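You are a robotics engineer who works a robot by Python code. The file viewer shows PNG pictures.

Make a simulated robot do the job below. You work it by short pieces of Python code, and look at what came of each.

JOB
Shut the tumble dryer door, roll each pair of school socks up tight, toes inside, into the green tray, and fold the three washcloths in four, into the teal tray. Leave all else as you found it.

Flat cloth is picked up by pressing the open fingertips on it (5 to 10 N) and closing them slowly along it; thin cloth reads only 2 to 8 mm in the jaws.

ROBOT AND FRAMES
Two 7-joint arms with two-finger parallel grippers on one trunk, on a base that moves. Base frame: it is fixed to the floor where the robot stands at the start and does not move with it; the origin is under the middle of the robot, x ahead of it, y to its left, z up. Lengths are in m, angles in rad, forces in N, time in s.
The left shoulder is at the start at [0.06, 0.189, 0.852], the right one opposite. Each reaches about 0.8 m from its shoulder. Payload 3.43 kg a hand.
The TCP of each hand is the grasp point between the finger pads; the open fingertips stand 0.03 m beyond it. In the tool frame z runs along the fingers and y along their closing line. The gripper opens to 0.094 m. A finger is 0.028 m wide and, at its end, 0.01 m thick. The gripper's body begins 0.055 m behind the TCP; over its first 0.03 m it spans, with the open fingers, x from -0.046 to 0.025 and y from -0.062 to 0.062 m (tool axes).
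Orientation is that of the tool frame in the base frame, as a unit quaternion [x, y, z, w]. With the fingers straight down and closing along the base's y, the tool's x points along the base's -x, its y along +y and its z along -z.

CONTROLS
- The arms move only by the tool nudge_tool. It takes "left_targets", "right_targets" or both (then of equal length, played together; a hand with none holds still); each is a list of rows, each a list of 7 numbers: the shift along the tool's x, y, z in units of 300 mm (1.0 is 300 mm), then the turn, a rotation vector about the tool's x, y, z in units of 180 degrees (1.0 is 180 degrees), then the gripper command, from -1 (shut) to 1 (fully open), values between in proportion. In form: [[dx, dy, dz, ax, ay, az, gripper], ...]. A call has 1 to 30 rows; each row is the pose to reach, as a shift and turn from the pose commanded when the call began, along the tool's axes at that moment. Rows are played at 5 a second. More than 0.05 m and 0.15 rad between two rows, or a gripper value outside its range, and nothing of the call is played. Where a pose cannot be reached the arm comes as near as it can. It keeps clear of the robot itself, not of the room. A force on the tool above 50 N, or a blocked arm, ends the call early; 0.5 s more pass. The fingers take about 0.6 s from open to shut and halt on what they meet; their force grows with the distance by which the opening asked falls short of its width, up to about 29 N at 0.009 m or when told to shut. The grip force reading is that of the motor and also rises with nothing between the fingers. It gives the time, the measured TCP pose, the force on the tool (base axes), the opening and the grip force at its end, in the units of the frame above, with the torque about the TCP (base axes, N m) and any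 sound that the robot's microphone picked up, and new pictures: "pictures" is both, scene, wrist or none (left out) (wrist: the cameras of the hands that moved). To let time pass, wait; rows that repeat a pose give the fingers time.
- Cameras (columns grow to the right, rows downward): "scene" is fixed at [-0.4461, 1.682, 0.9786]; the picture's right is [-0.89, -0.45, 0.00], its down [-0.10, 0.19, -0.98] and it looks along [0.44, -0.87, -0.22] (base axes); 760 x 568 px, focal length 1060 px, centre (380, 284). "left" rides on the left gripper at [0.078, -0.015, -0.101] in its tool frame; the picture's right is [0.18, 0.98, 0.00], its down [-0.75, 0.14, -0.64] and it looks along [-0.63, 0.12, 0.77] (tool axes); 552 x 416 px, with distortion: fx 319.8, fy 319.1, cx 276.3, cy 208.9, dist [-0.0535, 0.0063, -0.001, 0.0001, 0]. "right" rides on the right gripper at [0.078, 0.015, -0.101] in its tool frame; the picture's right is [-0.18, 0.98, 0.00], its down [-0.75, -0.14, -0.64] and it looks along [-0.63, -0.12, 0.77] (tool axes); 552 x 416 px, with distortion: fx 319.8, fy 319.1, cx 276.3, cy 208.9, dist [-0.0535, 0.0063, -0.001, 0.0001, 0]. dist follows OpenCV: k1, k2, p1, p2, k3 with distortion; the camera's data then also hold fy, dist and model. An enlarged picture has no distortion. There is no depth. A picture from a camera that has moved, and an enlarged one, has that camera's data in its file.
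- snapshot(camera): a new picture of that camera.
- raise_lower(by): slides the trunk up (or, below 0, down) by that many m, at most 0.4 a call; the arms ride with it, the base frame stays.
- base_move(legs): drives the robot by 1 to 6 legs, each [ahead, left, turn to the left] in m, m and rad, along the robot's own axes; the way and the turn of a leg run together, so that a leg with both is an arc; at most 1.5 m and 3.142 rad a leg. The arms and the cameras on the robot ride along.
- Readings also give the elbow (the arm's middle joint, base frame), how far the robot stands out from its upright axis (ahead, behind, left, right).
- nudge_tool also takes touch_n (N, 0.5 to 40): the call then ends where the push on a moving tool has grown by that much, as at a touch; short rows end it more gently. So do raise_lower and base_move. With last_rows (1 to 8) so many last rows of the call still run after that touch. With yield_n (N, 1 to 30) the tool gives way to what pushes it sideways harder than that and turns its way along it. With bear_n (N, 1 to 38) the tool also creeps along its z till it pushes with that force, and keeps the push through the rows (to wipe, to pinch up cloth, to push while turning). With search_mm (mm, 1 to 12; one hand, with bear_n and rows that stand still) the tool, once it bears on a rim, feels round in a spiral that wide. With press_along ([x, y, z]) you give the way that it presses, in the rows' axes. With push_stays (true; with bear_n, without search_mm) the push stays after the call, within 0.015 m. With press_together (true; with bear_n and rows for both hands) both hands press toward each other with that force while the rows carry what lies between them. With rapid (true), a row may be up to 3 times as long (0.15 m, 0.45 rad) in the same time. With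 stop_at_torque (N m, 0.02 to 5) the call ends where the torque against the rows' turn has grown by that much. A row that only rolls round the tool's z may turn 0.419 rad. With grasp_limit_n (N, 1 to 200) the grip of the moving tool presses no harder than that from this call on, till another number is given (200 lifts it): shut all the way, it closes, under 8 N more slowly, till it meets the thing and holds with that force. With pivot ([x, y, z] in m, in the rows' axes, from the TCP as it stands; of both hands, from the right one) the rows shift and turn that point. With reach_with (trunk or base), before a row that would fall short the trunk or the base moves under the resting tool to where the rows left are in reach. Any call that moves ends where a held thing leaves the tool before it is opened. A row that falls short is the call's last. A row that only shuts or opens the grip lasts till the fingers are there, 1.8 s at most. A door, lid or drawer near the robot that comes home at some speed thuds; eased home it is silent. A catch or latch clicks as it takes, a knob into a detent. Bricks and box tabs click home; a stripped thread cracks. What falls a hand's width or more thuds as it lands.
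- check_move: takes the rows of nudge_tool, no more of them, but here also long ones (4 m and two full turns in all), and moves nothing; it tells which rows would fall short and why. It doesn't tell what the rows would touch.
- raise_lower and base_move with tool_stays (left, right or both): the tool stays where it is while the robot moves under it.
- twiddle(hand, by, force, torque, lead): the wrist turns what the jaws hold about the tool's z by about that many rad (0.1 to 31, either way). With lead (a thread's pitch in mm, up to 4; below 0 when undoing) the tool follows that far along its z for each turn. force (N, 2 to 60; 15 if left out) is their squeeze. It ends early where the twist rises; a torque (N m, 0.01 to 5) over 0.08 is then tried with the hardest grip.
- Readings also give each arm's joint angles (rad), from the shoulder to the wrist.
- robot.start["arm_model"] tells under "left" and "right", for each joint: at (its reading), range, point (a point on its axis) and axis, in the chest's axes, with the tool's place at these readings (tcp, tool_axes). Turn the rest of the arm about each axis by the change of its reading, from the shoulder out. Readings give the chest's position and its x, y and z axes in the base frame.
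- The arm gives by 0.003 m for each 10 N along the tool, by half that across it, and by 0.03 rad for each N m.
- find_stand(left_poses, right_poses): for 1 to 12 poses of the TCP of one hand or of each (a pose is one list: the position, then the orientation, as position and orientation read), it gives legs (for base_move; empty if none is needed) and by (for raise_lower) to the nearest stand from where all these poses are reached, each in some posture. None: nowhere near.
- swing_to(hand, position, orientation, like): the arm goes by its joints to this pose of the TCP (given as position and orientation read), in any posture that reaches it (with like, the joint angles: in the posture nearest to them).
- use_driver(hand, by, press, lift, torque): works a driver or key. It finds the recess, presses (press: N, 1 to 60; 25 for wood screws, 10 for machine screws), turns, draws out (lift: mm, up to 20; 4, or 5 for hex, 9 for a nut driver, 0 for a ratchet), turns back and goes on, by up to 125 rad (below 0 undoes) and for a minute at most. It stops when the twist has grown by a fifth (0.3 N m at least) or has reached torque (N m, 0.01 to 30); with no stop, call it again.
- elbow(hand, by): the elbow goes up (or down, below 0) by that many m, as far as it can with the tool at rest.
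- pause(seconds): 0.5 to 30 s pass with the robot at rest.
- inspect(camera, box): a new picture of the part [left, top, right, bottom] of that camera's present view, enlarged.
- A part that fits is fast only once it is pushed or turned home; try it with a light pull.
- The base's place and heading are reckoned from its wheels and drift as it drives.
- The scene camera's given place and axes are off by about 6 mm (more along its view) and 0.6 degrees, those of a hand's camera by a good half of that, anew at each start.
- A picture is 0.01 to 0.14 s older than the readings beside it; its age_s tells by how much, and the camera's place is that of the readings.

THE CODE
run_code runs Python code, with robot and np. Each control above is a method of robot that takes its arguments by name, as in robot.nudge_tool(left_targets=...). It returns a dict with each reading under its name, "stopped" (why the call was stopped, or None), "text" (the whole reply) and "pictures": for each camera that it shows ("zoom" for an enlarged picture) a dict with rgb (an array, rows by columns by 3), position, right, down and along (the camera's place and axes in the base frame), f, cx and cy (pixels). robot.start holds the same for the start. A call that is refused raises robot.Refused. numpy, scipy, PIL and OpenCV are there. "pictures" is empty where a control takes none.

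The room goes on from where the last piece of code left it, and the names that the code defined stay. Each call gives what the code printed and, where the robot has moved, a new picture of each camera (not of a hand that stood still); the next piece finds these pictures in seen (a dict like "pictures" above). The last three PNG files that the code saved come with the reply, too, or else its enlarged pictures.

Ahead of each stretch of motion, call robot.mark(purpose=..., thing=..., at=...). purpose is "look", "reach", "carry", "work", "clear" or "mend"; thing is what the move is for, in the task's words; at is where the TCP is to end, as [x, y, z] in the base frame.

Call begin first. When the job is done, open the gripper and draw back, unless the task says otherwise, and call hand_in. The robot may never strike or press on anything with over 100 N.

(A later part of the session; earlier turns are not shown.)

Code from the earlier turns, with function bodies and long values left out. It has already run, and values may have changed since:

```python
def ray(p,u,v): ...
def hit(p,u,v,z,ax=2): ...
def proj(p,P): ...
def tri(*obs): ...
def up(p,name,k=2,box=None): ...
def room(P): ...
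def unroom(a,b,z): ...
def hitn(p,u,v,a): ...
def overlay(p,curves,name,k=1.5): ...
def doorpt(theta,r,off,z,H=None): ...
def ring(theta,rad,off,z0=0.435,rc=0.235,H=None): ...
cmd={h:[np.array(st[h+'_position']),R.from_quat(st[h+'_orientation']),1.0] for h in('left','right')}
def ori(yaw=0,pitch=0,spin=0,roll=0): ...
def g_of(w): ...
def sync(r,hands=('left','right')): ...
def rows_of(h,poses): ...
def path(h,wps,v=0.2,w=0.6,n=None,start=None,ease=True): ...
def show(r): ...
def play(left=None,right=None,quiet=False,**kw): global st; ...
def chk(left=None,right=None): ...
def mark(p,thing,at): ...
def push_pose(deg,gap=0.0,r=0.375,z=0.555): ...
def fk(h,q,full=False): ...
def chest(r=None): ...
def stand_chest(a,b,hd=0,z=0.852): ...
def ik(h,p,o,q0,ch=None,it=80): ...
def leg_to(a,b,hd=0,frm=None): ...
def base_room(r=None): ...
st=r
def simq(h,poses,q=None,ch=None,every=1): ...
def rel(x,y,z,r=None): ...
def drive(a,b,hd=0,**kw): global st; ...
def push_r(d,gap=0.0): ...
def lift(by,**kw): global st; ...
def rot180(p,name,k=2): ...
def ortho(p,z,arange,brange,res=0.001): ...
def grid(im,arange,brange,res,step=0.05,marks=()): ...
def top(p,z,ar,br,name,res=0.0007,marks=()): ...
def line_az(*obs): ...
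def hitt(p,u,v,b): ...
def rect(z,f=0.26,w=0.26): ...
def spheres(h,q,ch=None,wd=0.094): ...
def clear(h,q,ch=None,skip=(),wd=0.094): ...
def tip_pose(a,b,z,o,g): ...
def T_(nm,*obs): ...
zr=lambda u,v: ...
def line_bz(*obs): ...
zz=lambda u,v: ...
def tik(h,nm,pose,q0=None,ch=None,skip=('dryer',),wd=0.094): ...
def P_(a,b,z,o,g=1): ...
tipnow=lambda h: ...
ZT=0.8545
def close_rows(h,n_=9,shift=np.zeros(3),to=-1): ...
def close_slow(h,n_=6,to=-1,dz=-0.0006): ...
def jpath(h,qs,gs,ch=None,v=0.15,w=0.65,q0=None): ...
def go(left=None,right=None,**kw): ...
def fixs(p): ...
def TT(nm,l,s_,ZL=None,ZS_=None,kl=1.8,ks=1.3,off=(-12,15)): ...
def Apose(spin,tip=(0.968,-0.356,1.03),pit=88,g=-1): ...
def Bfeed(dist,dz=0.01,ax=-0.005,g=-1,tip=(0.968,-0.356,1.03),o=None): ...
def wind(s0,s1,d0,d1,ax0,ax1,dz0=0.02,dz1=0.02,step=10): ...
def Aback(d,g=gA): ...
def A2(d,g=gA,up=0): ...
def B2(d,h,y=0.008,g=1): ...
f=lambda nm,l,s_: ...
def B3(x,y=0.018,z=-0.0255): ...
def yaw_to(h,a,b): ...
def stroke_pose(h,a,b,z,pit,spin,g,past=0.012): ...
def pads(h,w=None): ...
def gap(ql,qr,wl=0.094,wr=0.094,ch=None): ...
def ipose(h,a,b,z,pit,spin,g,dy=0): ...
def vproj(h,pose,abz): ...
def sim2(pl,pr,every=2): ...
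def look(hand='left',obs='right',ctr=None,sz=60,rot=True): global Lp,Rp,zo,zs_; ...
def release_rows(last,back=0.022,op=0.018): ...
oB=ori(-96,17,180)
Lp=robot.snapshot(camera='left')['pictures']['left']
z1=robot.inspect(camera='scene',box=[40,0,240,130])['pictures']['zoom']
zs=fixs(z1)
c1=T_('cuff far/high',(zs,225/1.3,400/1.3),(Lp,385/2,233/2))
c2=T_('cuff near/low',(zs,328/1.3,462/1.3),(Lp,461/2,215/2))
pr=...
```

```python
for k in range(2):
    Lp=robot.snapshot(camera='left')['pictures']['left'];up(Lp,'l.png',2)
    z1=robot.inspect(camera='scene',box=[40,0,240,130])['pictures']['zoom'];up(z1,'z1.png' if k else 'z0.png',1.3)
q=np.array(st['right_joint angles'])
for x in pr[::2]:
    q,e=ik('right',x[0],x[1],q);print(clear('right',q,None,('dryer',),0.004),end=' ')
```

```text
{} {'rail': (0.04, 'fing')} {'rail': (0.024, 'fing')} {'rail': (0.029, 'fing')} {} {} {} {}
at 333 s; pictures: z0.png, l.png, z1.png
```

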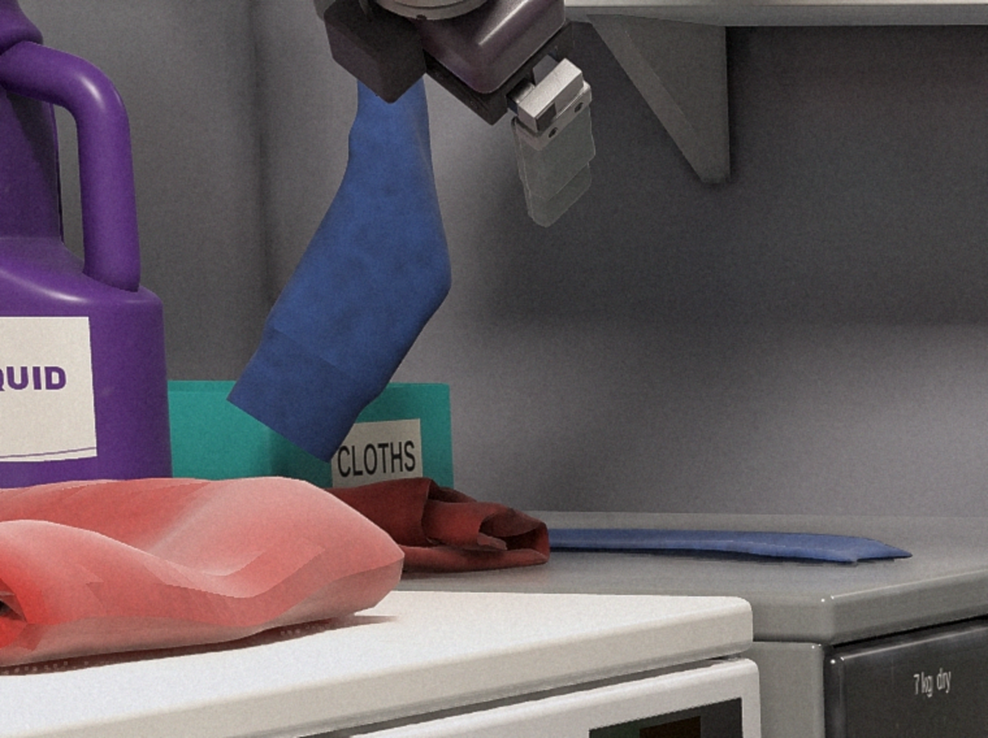

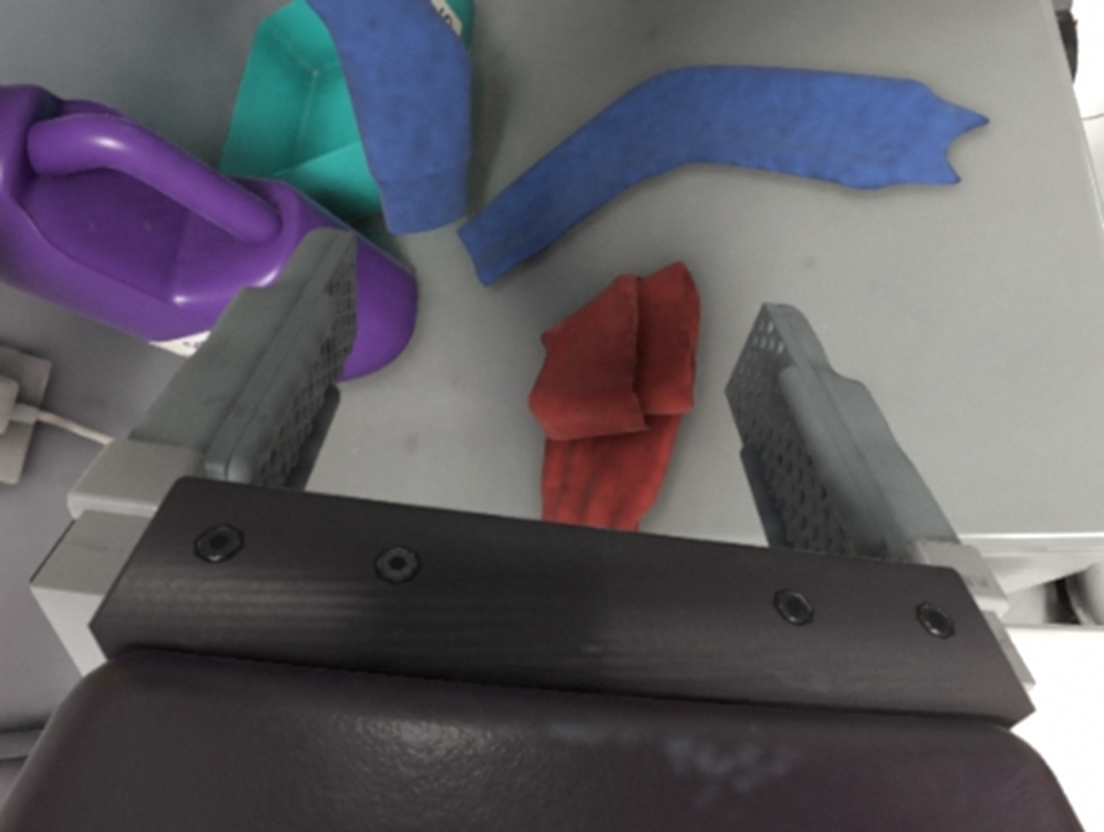

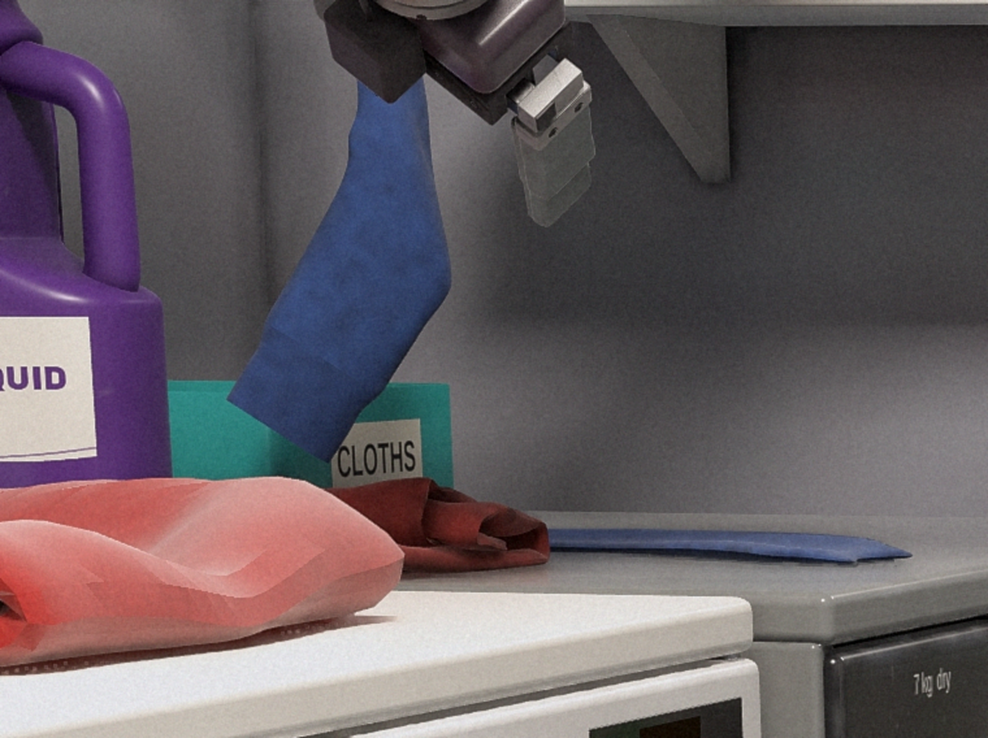

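```python
r=go(right=pr)
Lp=robot.snapshot(camera='left')['pictures']['left'];up(Lp,'l.png',2)
z1=robot.inspect(camera='scene',box=[40,0,240,130])['pictures']['zoom'];up(z1,'z1.png',1.3)
```

```text
t=336.9 stopped=None
 left: room[ 0.9284 -0.289   1.0499] F[ 0.3 -0.4  0.7] w=0.0939 gf=0.1 q[ 0.24  0.61  0.87  1.36 -1.62 -1.07  2.75]
 right: room[ 1.017  -0.5002  1.0346] F[-1.8 -0.2 -0.6] w=0.0036 gf=15.4 q[-0.09  0.33  1.29  1.08 -0.37 -0.48 -1.38]
 | right joints allow a turn about the tool's z of: [4.363, -1.745]
at 337 s; pictures: scene, right, l.png, z1.png
```

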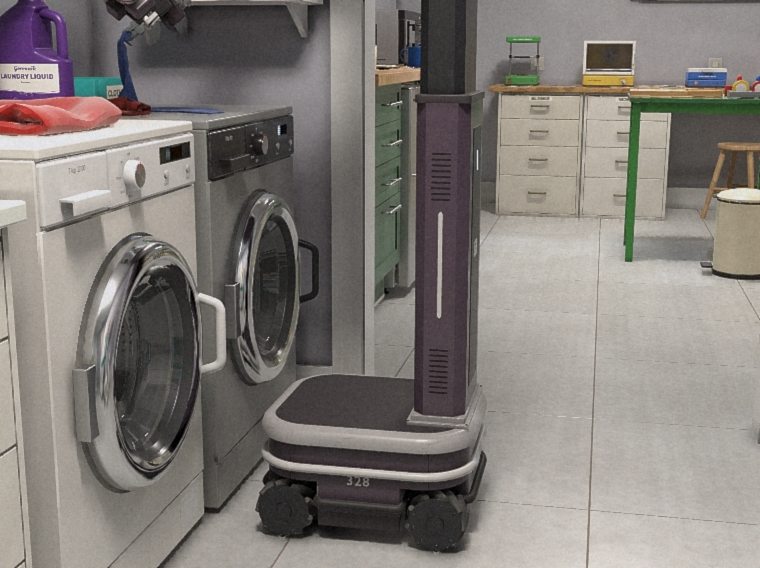

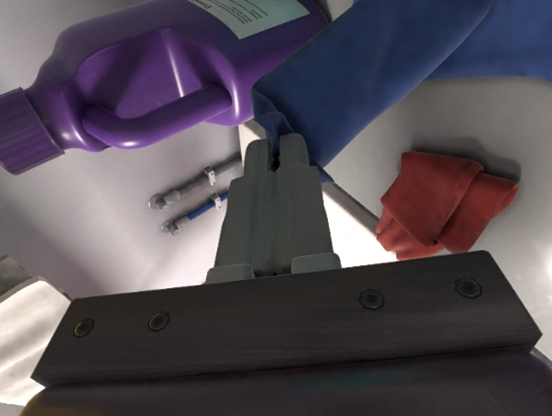

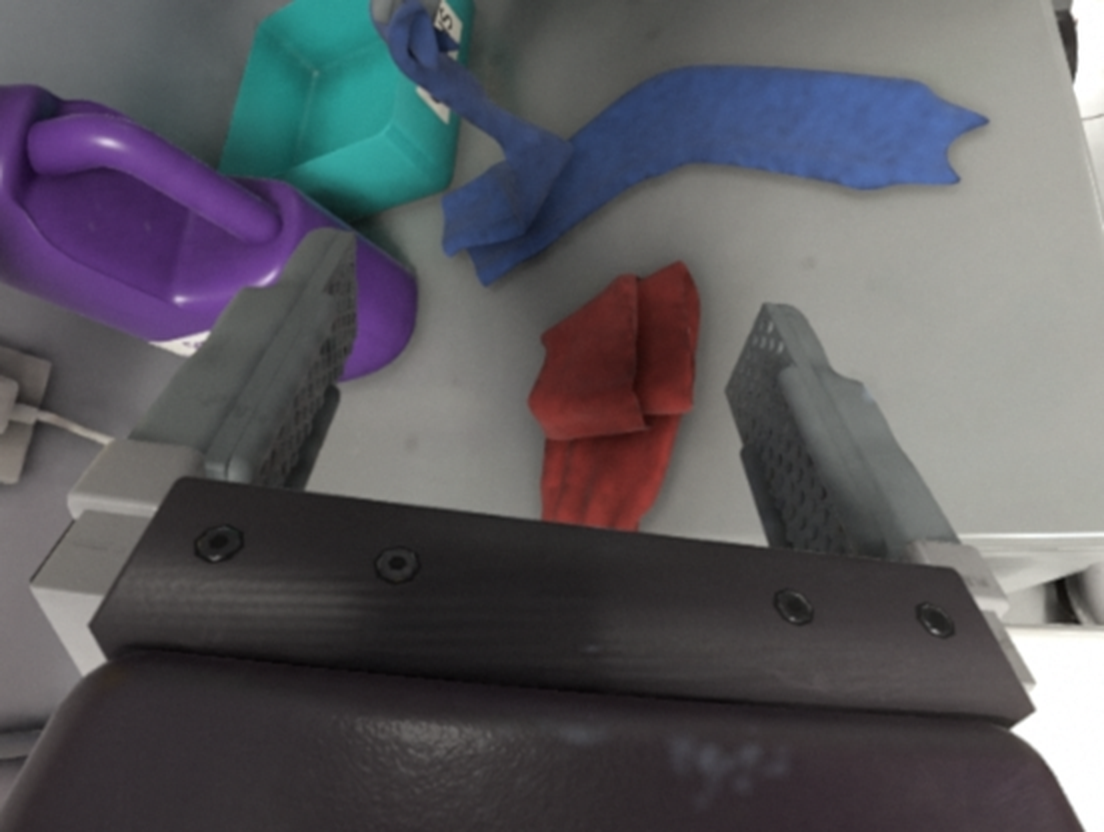

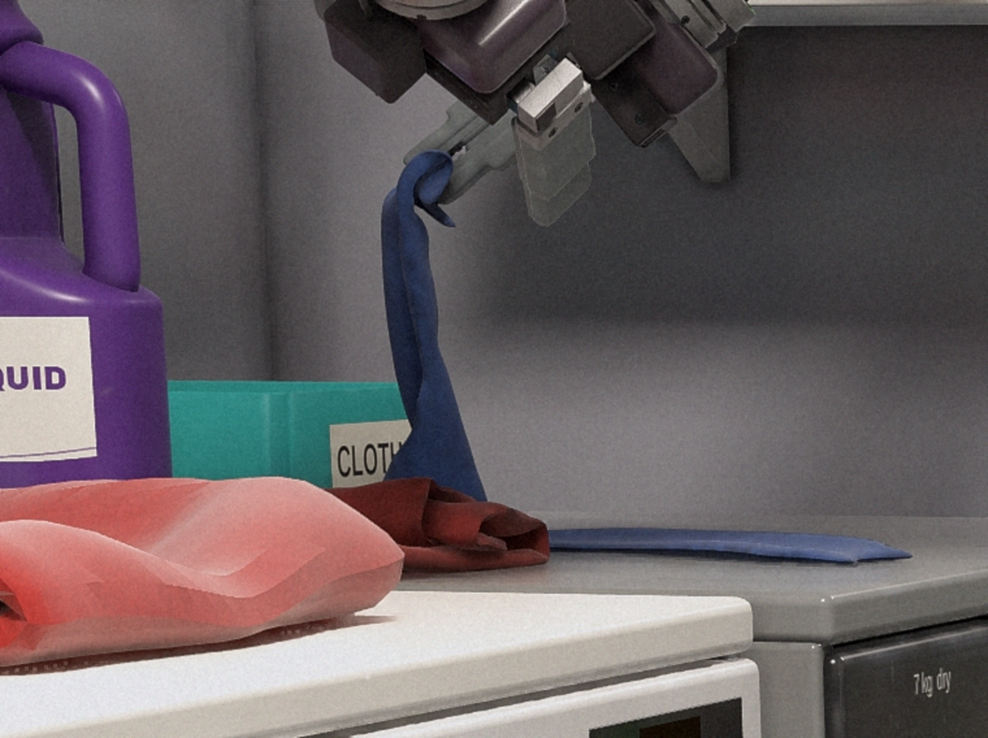

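```python
pr=path('right',[ipose('right',0.985,-0.492,0.97,42,84,-1),ipose('right',0.925,-0.496,0.925,18,76,-1),tip_pose(0.884,-0.498,0.888,ori(-96,10,180),-1)],v=0.09,w=0.55)
sim2(None,pr,2)
mark('carry','blue socks',pr[-1][0])
r=go(right=pr)
Lp=robot.snapshot(camera='left')['pictures']['left'];up(Lp,'l.png',2)
top(Lp,0.863,(0.77,1.17),(-0.62,-0.3),'t.png',res=0.0005)
```

```text
0 [ 0.24  0.61  0.87  1.36 -1.62 -1.07  2.75] 0 [-0.11  0.32  1.31  1.08 -0.31 -0.46 -1.39] 0.0 (0.153, 'fing', 'body') {} {}
2 [ 0.24  0.61  0.87  1.36 -1.62 -1.07  2.75] 0 [-0.14  0.31  1.34  1.1  -0.18 -0.43 -1.42] 0.0 (0.148, 'fing', 'body') {} {}
4 [ 0.24  0.61  0.87  1.36 -1.62 -1.07  2.75] 0 [-0.18  0.3   1.36  1.12 -0.02 -0.39 -1.46] 0.0 (0.147, 'fing', 'body') {} {}
6 [ 0.24  0.61  0.87  1.36 -1.62 -1.07  2.75] 0 [-0.2   0.33  1.31  1.14  0.06 -0.17 -1.45] 0.0 (0.15, 'fing', 'body') {} {}
8 [ 0.24  0.61  0.87  1.36 -1.62 -1.07  2.75] 0 [-0.2   0.46  1.12  1.22  0.03  0.03 -1.36] 0.0 (0.15, 'fing', 'body') {} {}
10 [ 0.24  0.61  0.87  1.36 -1.62 -1.07  2.75] 0 [-0.26  0.53  1.11  1.1  -0.34  0.27 -0.91] 0.0 (0.138, 'fing', 'body') {} {}
12 [ 0.24  0.61  0.87  1.36 -1.62 -1.07  2.75] 0 [-0.3   0.64  1.05  1.03 -0.33  0.45 -0.87] 0.0 (0.128, 'fing', 'body') {} {}
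13 [ 0.24  0.61  0.87  1.36 -1.62 -1.07  2.75] 0 [-0.32  0.7   1.01  1.   -0.32  0.53 -0.86] 0.0 (0.125, 'fing', 'body') {} {}
t=340.2 stopped=None
 left: room[ 0.9287 -0.2885  1.0498] F[ 0.3 -0.5  0.6] w=0.0939 gf=0.1 q[ 0.24  0.61  0.87  1.36 -1.62 -1.07  2.75]
 right: room[ 0.8832 -0.4945  0.9145] F[-0.3 -0.4  0.3] w=0.0033 gf=14.5 q[-0.31  0.68  1.07  0.95 -0.31  0.54 -0.88]
 | right joints allow a turn about the tool's z of: [3.84, -2.269]
at 340 s; pictures: scene, right, l.png, t.png
```

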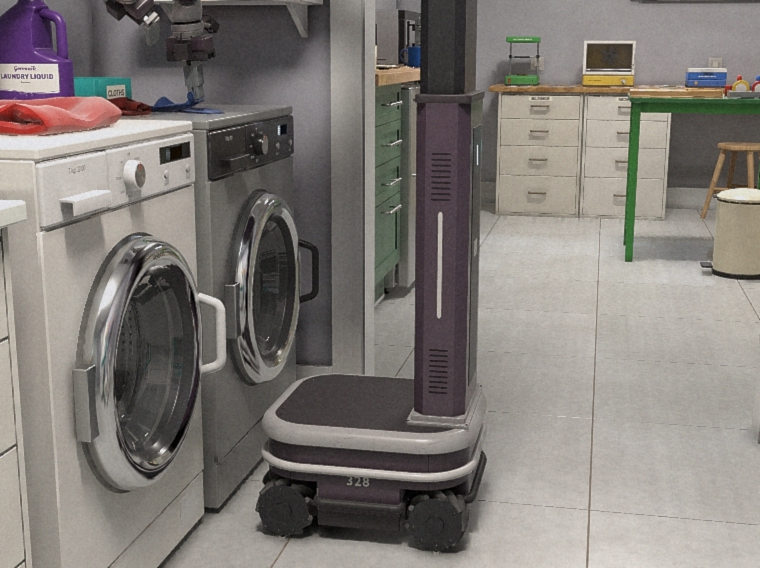

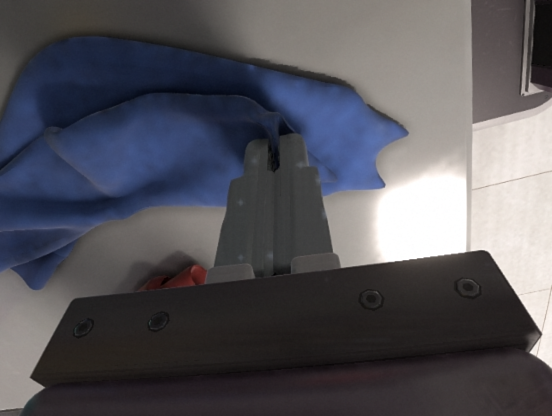

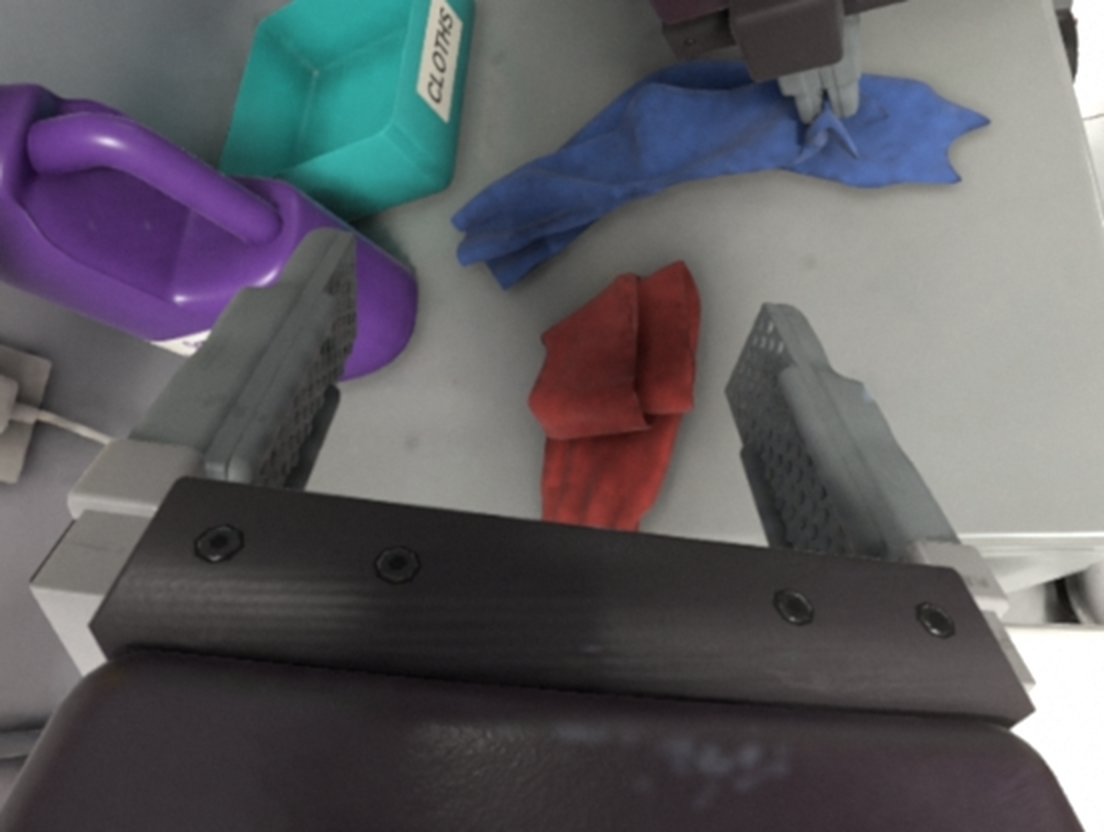

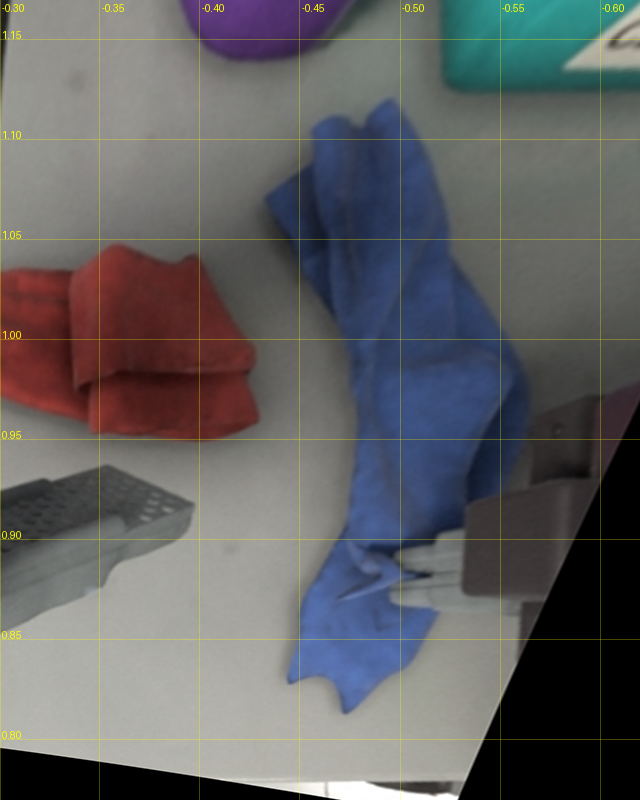

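```python
Rp=robot.snapshot(camera='right')['pictures']['right']
top(Rp,0.859,(0.78,1.02),(-0.6,-0.4),'t2.png',res=0.0003)
print(room(hit(Rp,409,132,0.858)),room(hit(Rp,384,186,0.858)))
z1=robot.inspect(camera='scene',box=[110,70,250,125])['pictures']['zoom'];up(z1,'z1.png',1.3)
```

```text
[ 0.8118 -0.4844  0.858 ] [ 0.8287 -0.4555  0.858 ]
at 340 s; pictures: t2.png, z1.png
```

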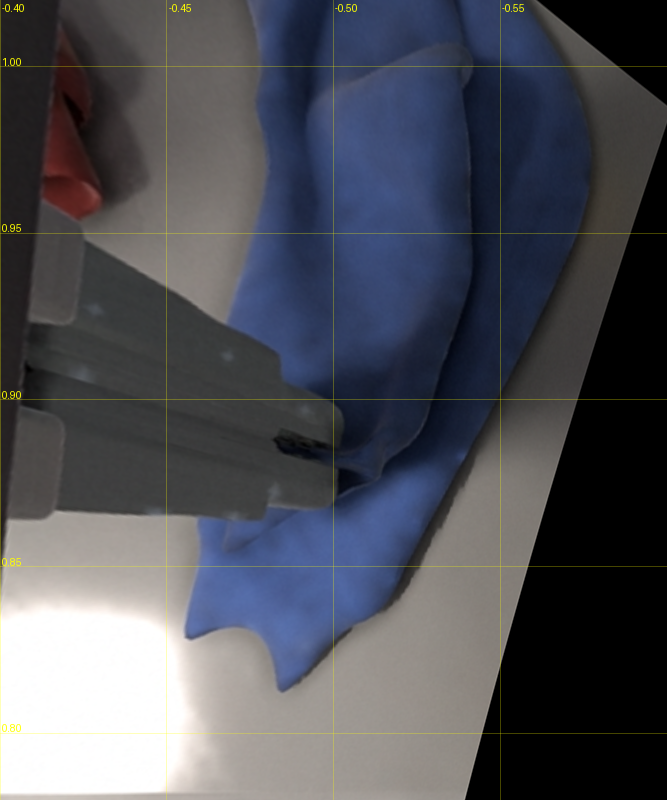

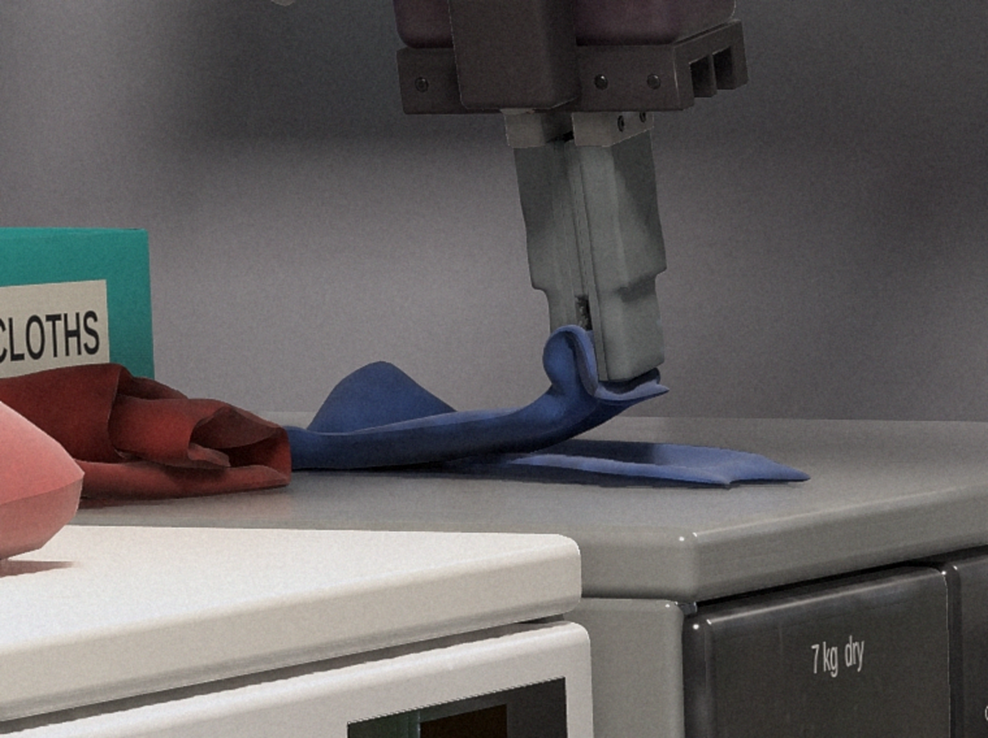

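```python
mark('carry','blue socks',tip_pose(0.882,-0.501,ZT+0.008,oB,-1)[0])
play(right=path('right',[tip_pose(0.884,-0.502,ZT+0.019,oB,-1)],v=0.04),quiet=True)
r=play(right=path('right',[tip_pose(0.883,-0.501,ZT+0.002,oB,-1)],v=0.025,ease=False),touch_n=2)
print(tipnow('right'))
p,o,_=cmd['right'];g=g_of(0.044)
pr=[(p+unroom(-0.021,0.002,0)*u,o,-1+(g+1)*u) for u in (0.3,0.55,0.8,1,1)]
r=play(right=pr)
Lp=robot.snapshot(camera='left')['pictures']['left'];Rp=robot.snapshot(camera='right')['pictures']['right'];up(Rp,'r.png',1.8)
top(Lp,0.863,(0.77,1.17),(-0.62,-0.3),'t.png',res=0.0005)
```

```text
t=342.6 stopped=stopped in row 4 (right hand): the force on the tool changed by as much as was asked; the commanded pose now lies on the row's line, as far along as the tool got
 left: room[ 0.9286 -0.2884  1.0498] F[ 0.2 -0.6  0.6] w=0.0939 gf=0.1 q[ 0.24  0.61  0.87  1.36 -1.62 -1.07  2.75]
 right: room[ 0.8834 -0.4934  0.8893] F[-0.1 -0.6  1.8] w=0.0033 gf=14.4 q[-0.37  0.83  1.03  0.84 -0.45  0.64 -0.71]
 | right joints allow a turn about the tool's z of: [3.84, -2.443] | stopped in row 4 (right hand): the force on the tool changed by as much as was asked; the commanded pose now lies on the row's line, as far along as the tool got
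[ 0.8824 -0.5022  0.8606]
t=343.7 stopped=None
 left: room[ 0.9285 -0.2884  1.0499] F[ 0.3 -0.6  0.7] w=0.0939 gf=0.1 q[ 0.24  0.61  0.87  1.36 -1.62 -1.07  2.75]
 right: room[ 0.8624 -0.4915  0.8893] F[ 0.2 -0.4  1. ] w=0.0444 gf=0.0 q[-0.39  0.76  1.09  0.89 -0.48  0.6  -0.65]
 | right joints allow a turn about the tool's z of: [3.84, -2.443]
at 344 s; pictures: scene, right, r.png, t.png
```

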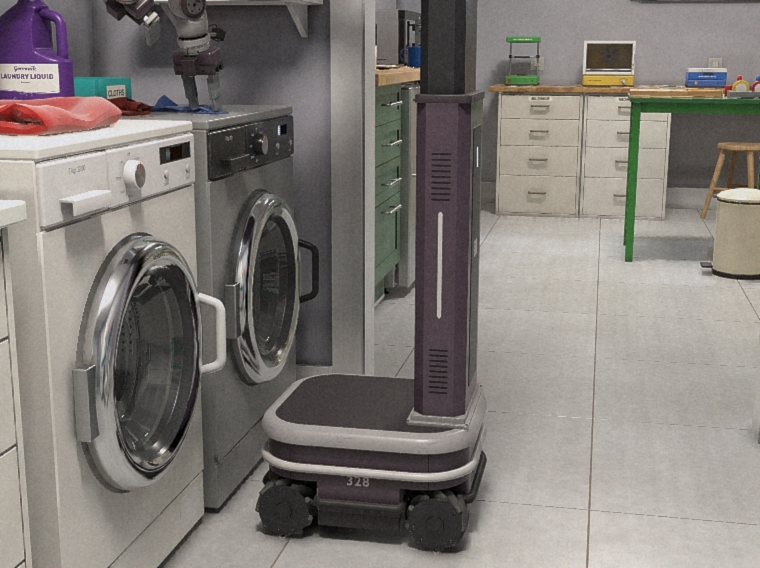

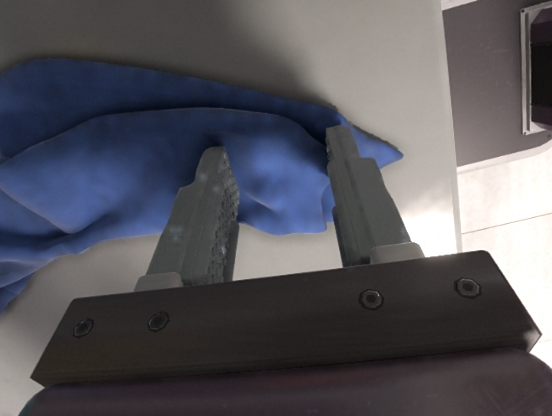

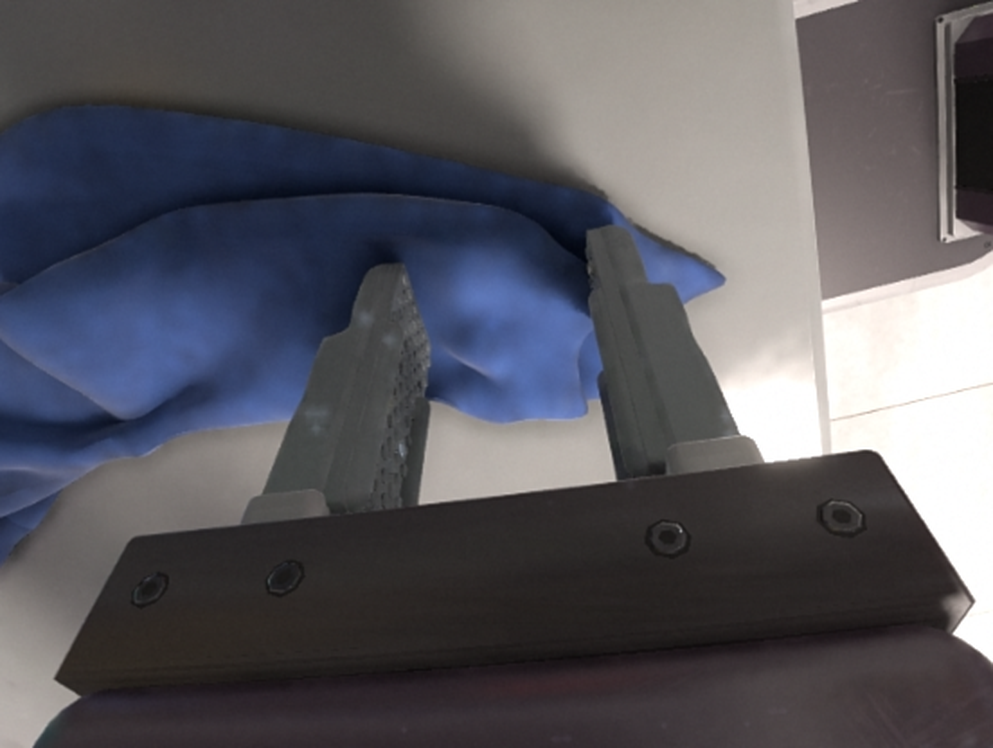

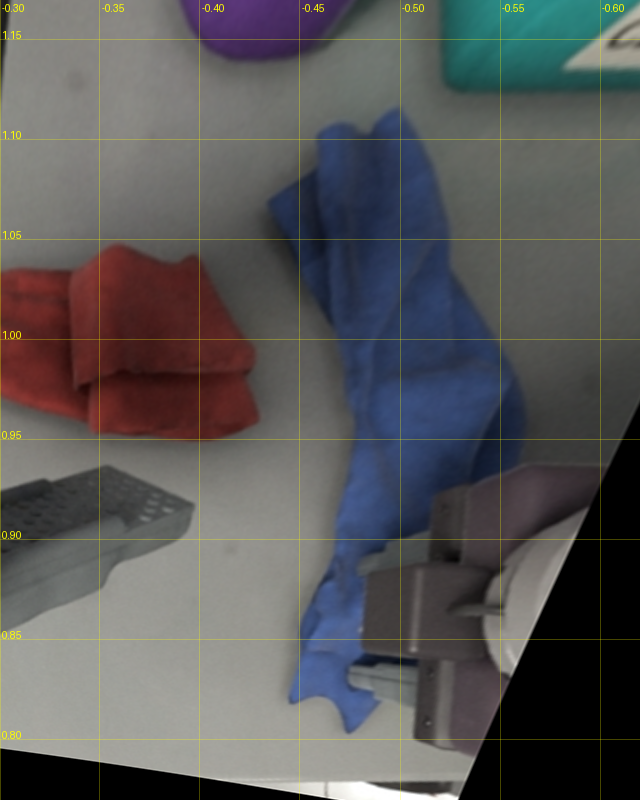

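```python
o0=ori(-96,0,180)
pr=path('right',[tip_pose(0.863,-0.495,ZT+0.008,ori(-96,8,180),g),tip_pose(0.864,-0.493,ZT+0.006,o0,g)],v=0.03,w=0.45)
mark('reach','blue socks',pr[-1][0])
r=go(right=pr)
r=play(right=path('right',[tip_pose(0.864,-0.493,ZT-0.003,o0,g)],v=0.025,ease=False),touch_n=5)
print(tipnow('right'))
r=play(right=close_slow('right',4,-1,-0.0012),grasp_limit_n=200)
Rp=robot.snapshot(camera='right')['pictures']['right'];up(Rp,'r.png',1.8)
z1=robot.inspect(camera='scene',box=[110,70,250,125])['pictures']['zoom'];up(z1,'z1.png',1.3)
```

```text
t=345.1 stopped=None
 left: room[ 0.9286 -0.2886  1.0499] F[ 0.2 -0.5  0.7] w=0.0939 gf=0.0 q[ 0.24  0.61  0.87  1.36 -1.62 -1.07  2.75]
 right: room[ 0.8636 -0.4936  0.8902] F[-0.1 -0.3  0.2] w=0.0444 gf=0.2 q[-0.24  0.68  1.09  1.05  0.01  0.32 -1.23]
 | right joints allow a turn about the tool's z of: [4.189, -1.745]
t=346.2 stopped=stopped in row 2 (right hand): the force on the tool changed by as much as was asked; the commanded pose now lies on the row's line, as far along as the tool got
 left: room[ 0.9287 -0.2886  1.0498] F[ 0.  -0.8  1.1] w=0.0939 gf=0.0 q[ 0.24  0.61  0.87  1.36 -1.62 -1.07  2.75]
 right: room[ 0.8645 -0.493   0.8862] F[-0.1 -0.6  3.2] w=0.0444 gf=0.1 q[-0.25  0.7   1.09  1.04  0.    0.31 -1.22]
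 | right joints allow a turn about the tool's z of: [4.189, -1.745] | stopped in row 2 (right hand): the force on the tool changed by as much as was asked; the commanded pose now lies on the row's line, as far along as the tool got
[ 0.8644 -0.493   0.8562]
t=348.1 stopped=None
 left: room[ 0.9284 -0.2885  1.0499] F[ 0.2 -0.6  0.9] w=0.0939 gf=0.1 q[ 0.24  0.61  0.87  1.36 -1.62 -1.07  2.75]
 right: room[ 0.8643 -0.493   0.8857] F[-0.1 -1.6  5.8] w=0.0063 gf=25.1 q[-0.25  0.7   1.09  1.04 -0.02  0.31 -1.2 ]
 | right joints allow a turn about the tool's z of: [4.189, -1.745]
at 348 s; pictures: scene, right, r.png, z1.png
```

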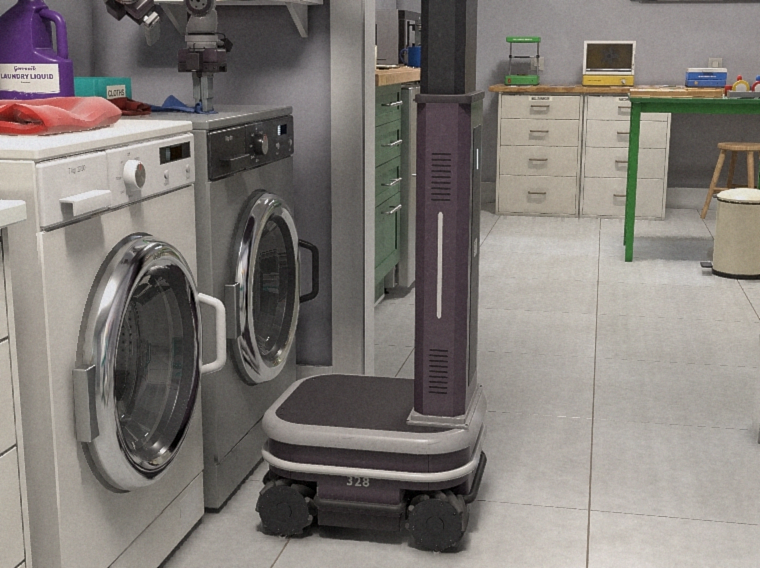

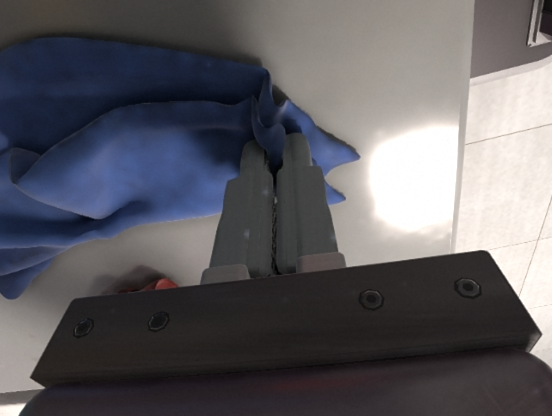

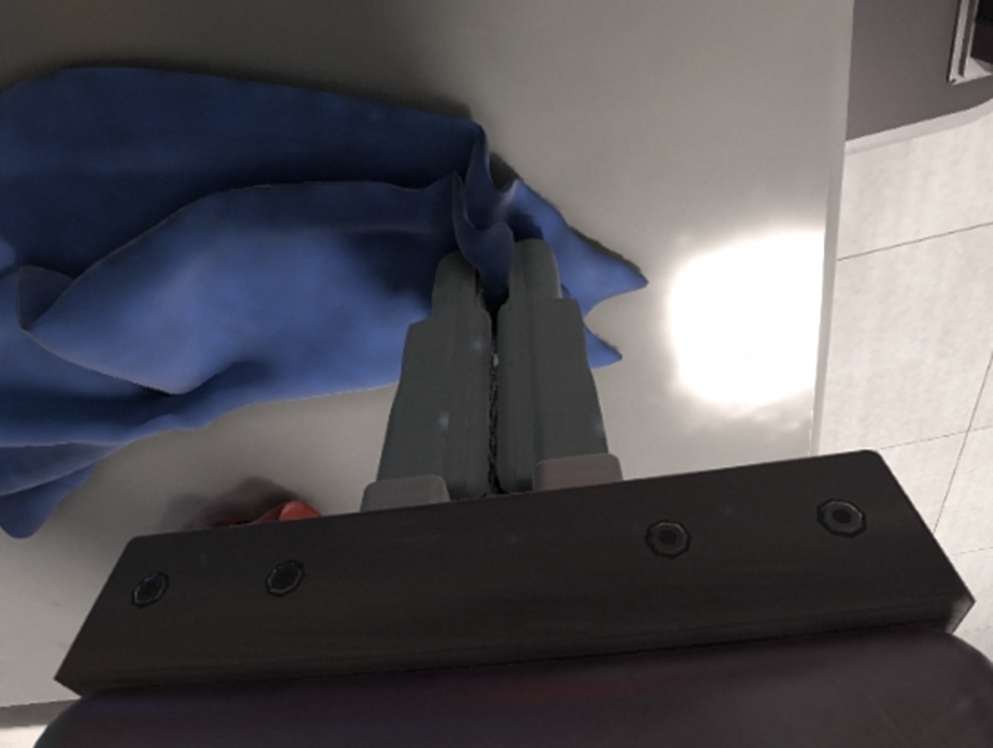

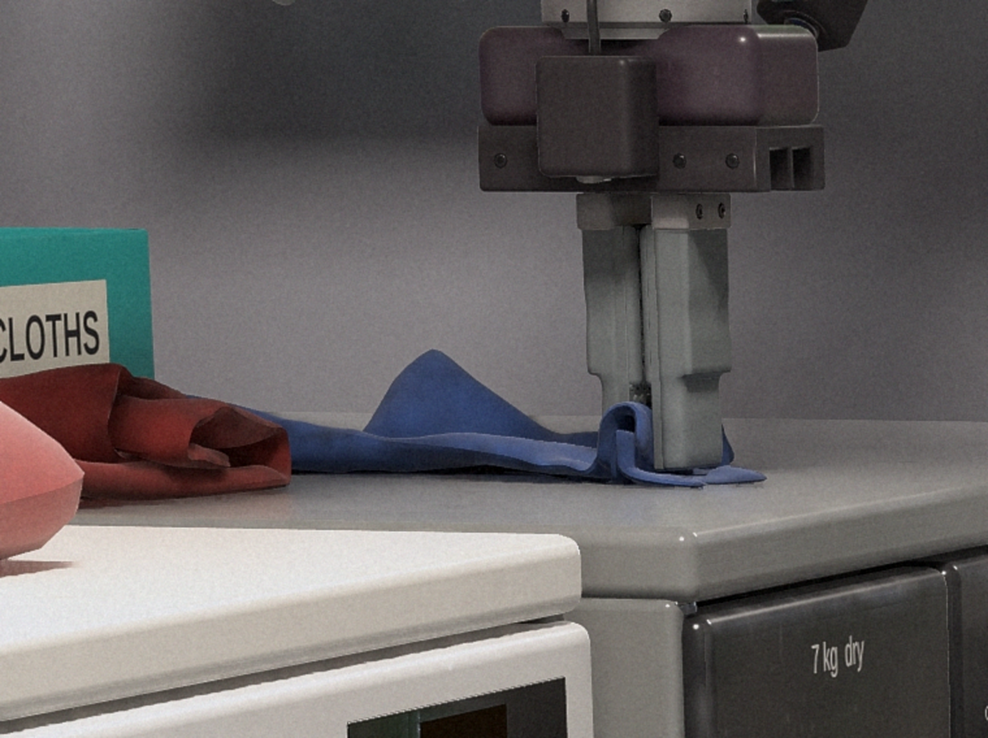

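```python
pr=path('right',[ipose('right',0.868,-0.497,0.885,0,72,-1),ipose('right',0.865,-0.52,0.97,3,78,-1),ipose('right',0.845,-0.555,1.07,6,88,-1),ipose('right',0.835,-0.565,1.15,8,100,-1)],v=0.13,w=0.5)
sim2(None,pr,3)
mark('work','blue socks',pr[-1][0])
r=go(right=pr)
Lp=robot.snapshot(camera='left')['pictures']['left'];up(Lp,'l.png',2)
z1=robot.inspect(camera='scene',box=[130,0,310,130])['pictures']['zoom'];up(z1,'z1.png',1.3)
Rp=robot.snapshot(camera='right')['pictures']['right'];up(Rp,'r.png',2)
```

```text
0 [ 0.24  0.61  0.87  1.36 -1.62 -1.07  2.75] 0 [-0.24  0.66  1.09  1.06  0.    0.34 -1.24] 0.0 (0.145, 'fing', 'body') {} {}
3 [ 0.24  0.61  0.87  1.36 -1.62 -1.07  2.75] 0 [-0.21  0.43  1.11  1.21 -0.    0.36 -1.3 ] 0.0 (0.156, 'fing', 'body') {} {}
6 [ 0.24  0.61  0.87  1.36 -1.62 -1.07  2.75] 0 [-0.14  0.13  1.11  1.42 -0.    0.41 -1.42] 0.0 (0.19, 'fing', 'body') {} {}
9 [ 0.24  0.61  0.87  1.36 -1.62 -1.07  2.75] 0 [-0.08 -0.14  1.06  1.6   0.    0.51 -1.56] 0.0 (0.236, 'fing', 'body') {} {}
12 [ 0.24  0.61  0.87  1.36 -1.62 -1.07  2.75] 0 [-0.05 -0.28  0.98  1.68  0.    0.64 -1.71] 0.0 (0.249, 'cam', 'body') {} {}
13 [ 0.24  0.61  0.87  1.36 -1.62 -1.07  2.75] 0 [-0.05 -0.31  0.95  1.69  0.    0.68 -1.75] 0.0 (0.253, 'cam', 'body') {} {}
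t=351.9 stopped=None
 left: room[ 0.9285 -0.2889  1.05  ] F[ 0.3 -0.5  0.9] w=0.0939 gf=0.0 q[ 0.24  0.61  0.9   1.33 -1.62 -1.07  2.75]
 right: room[ 0.8297 -0.565   1.1795] F[-0.4 -0.3  0.2] w=0.006 gf=24.4 q[-0.06 -0.29  0.91  1.73 -0.    0.65 -1.74]
 | right joints allow a turn about the tool's z of: [4.712, -1.222]
at 353 s; pictures: scene, right, l.png, z1.png, r.png
```

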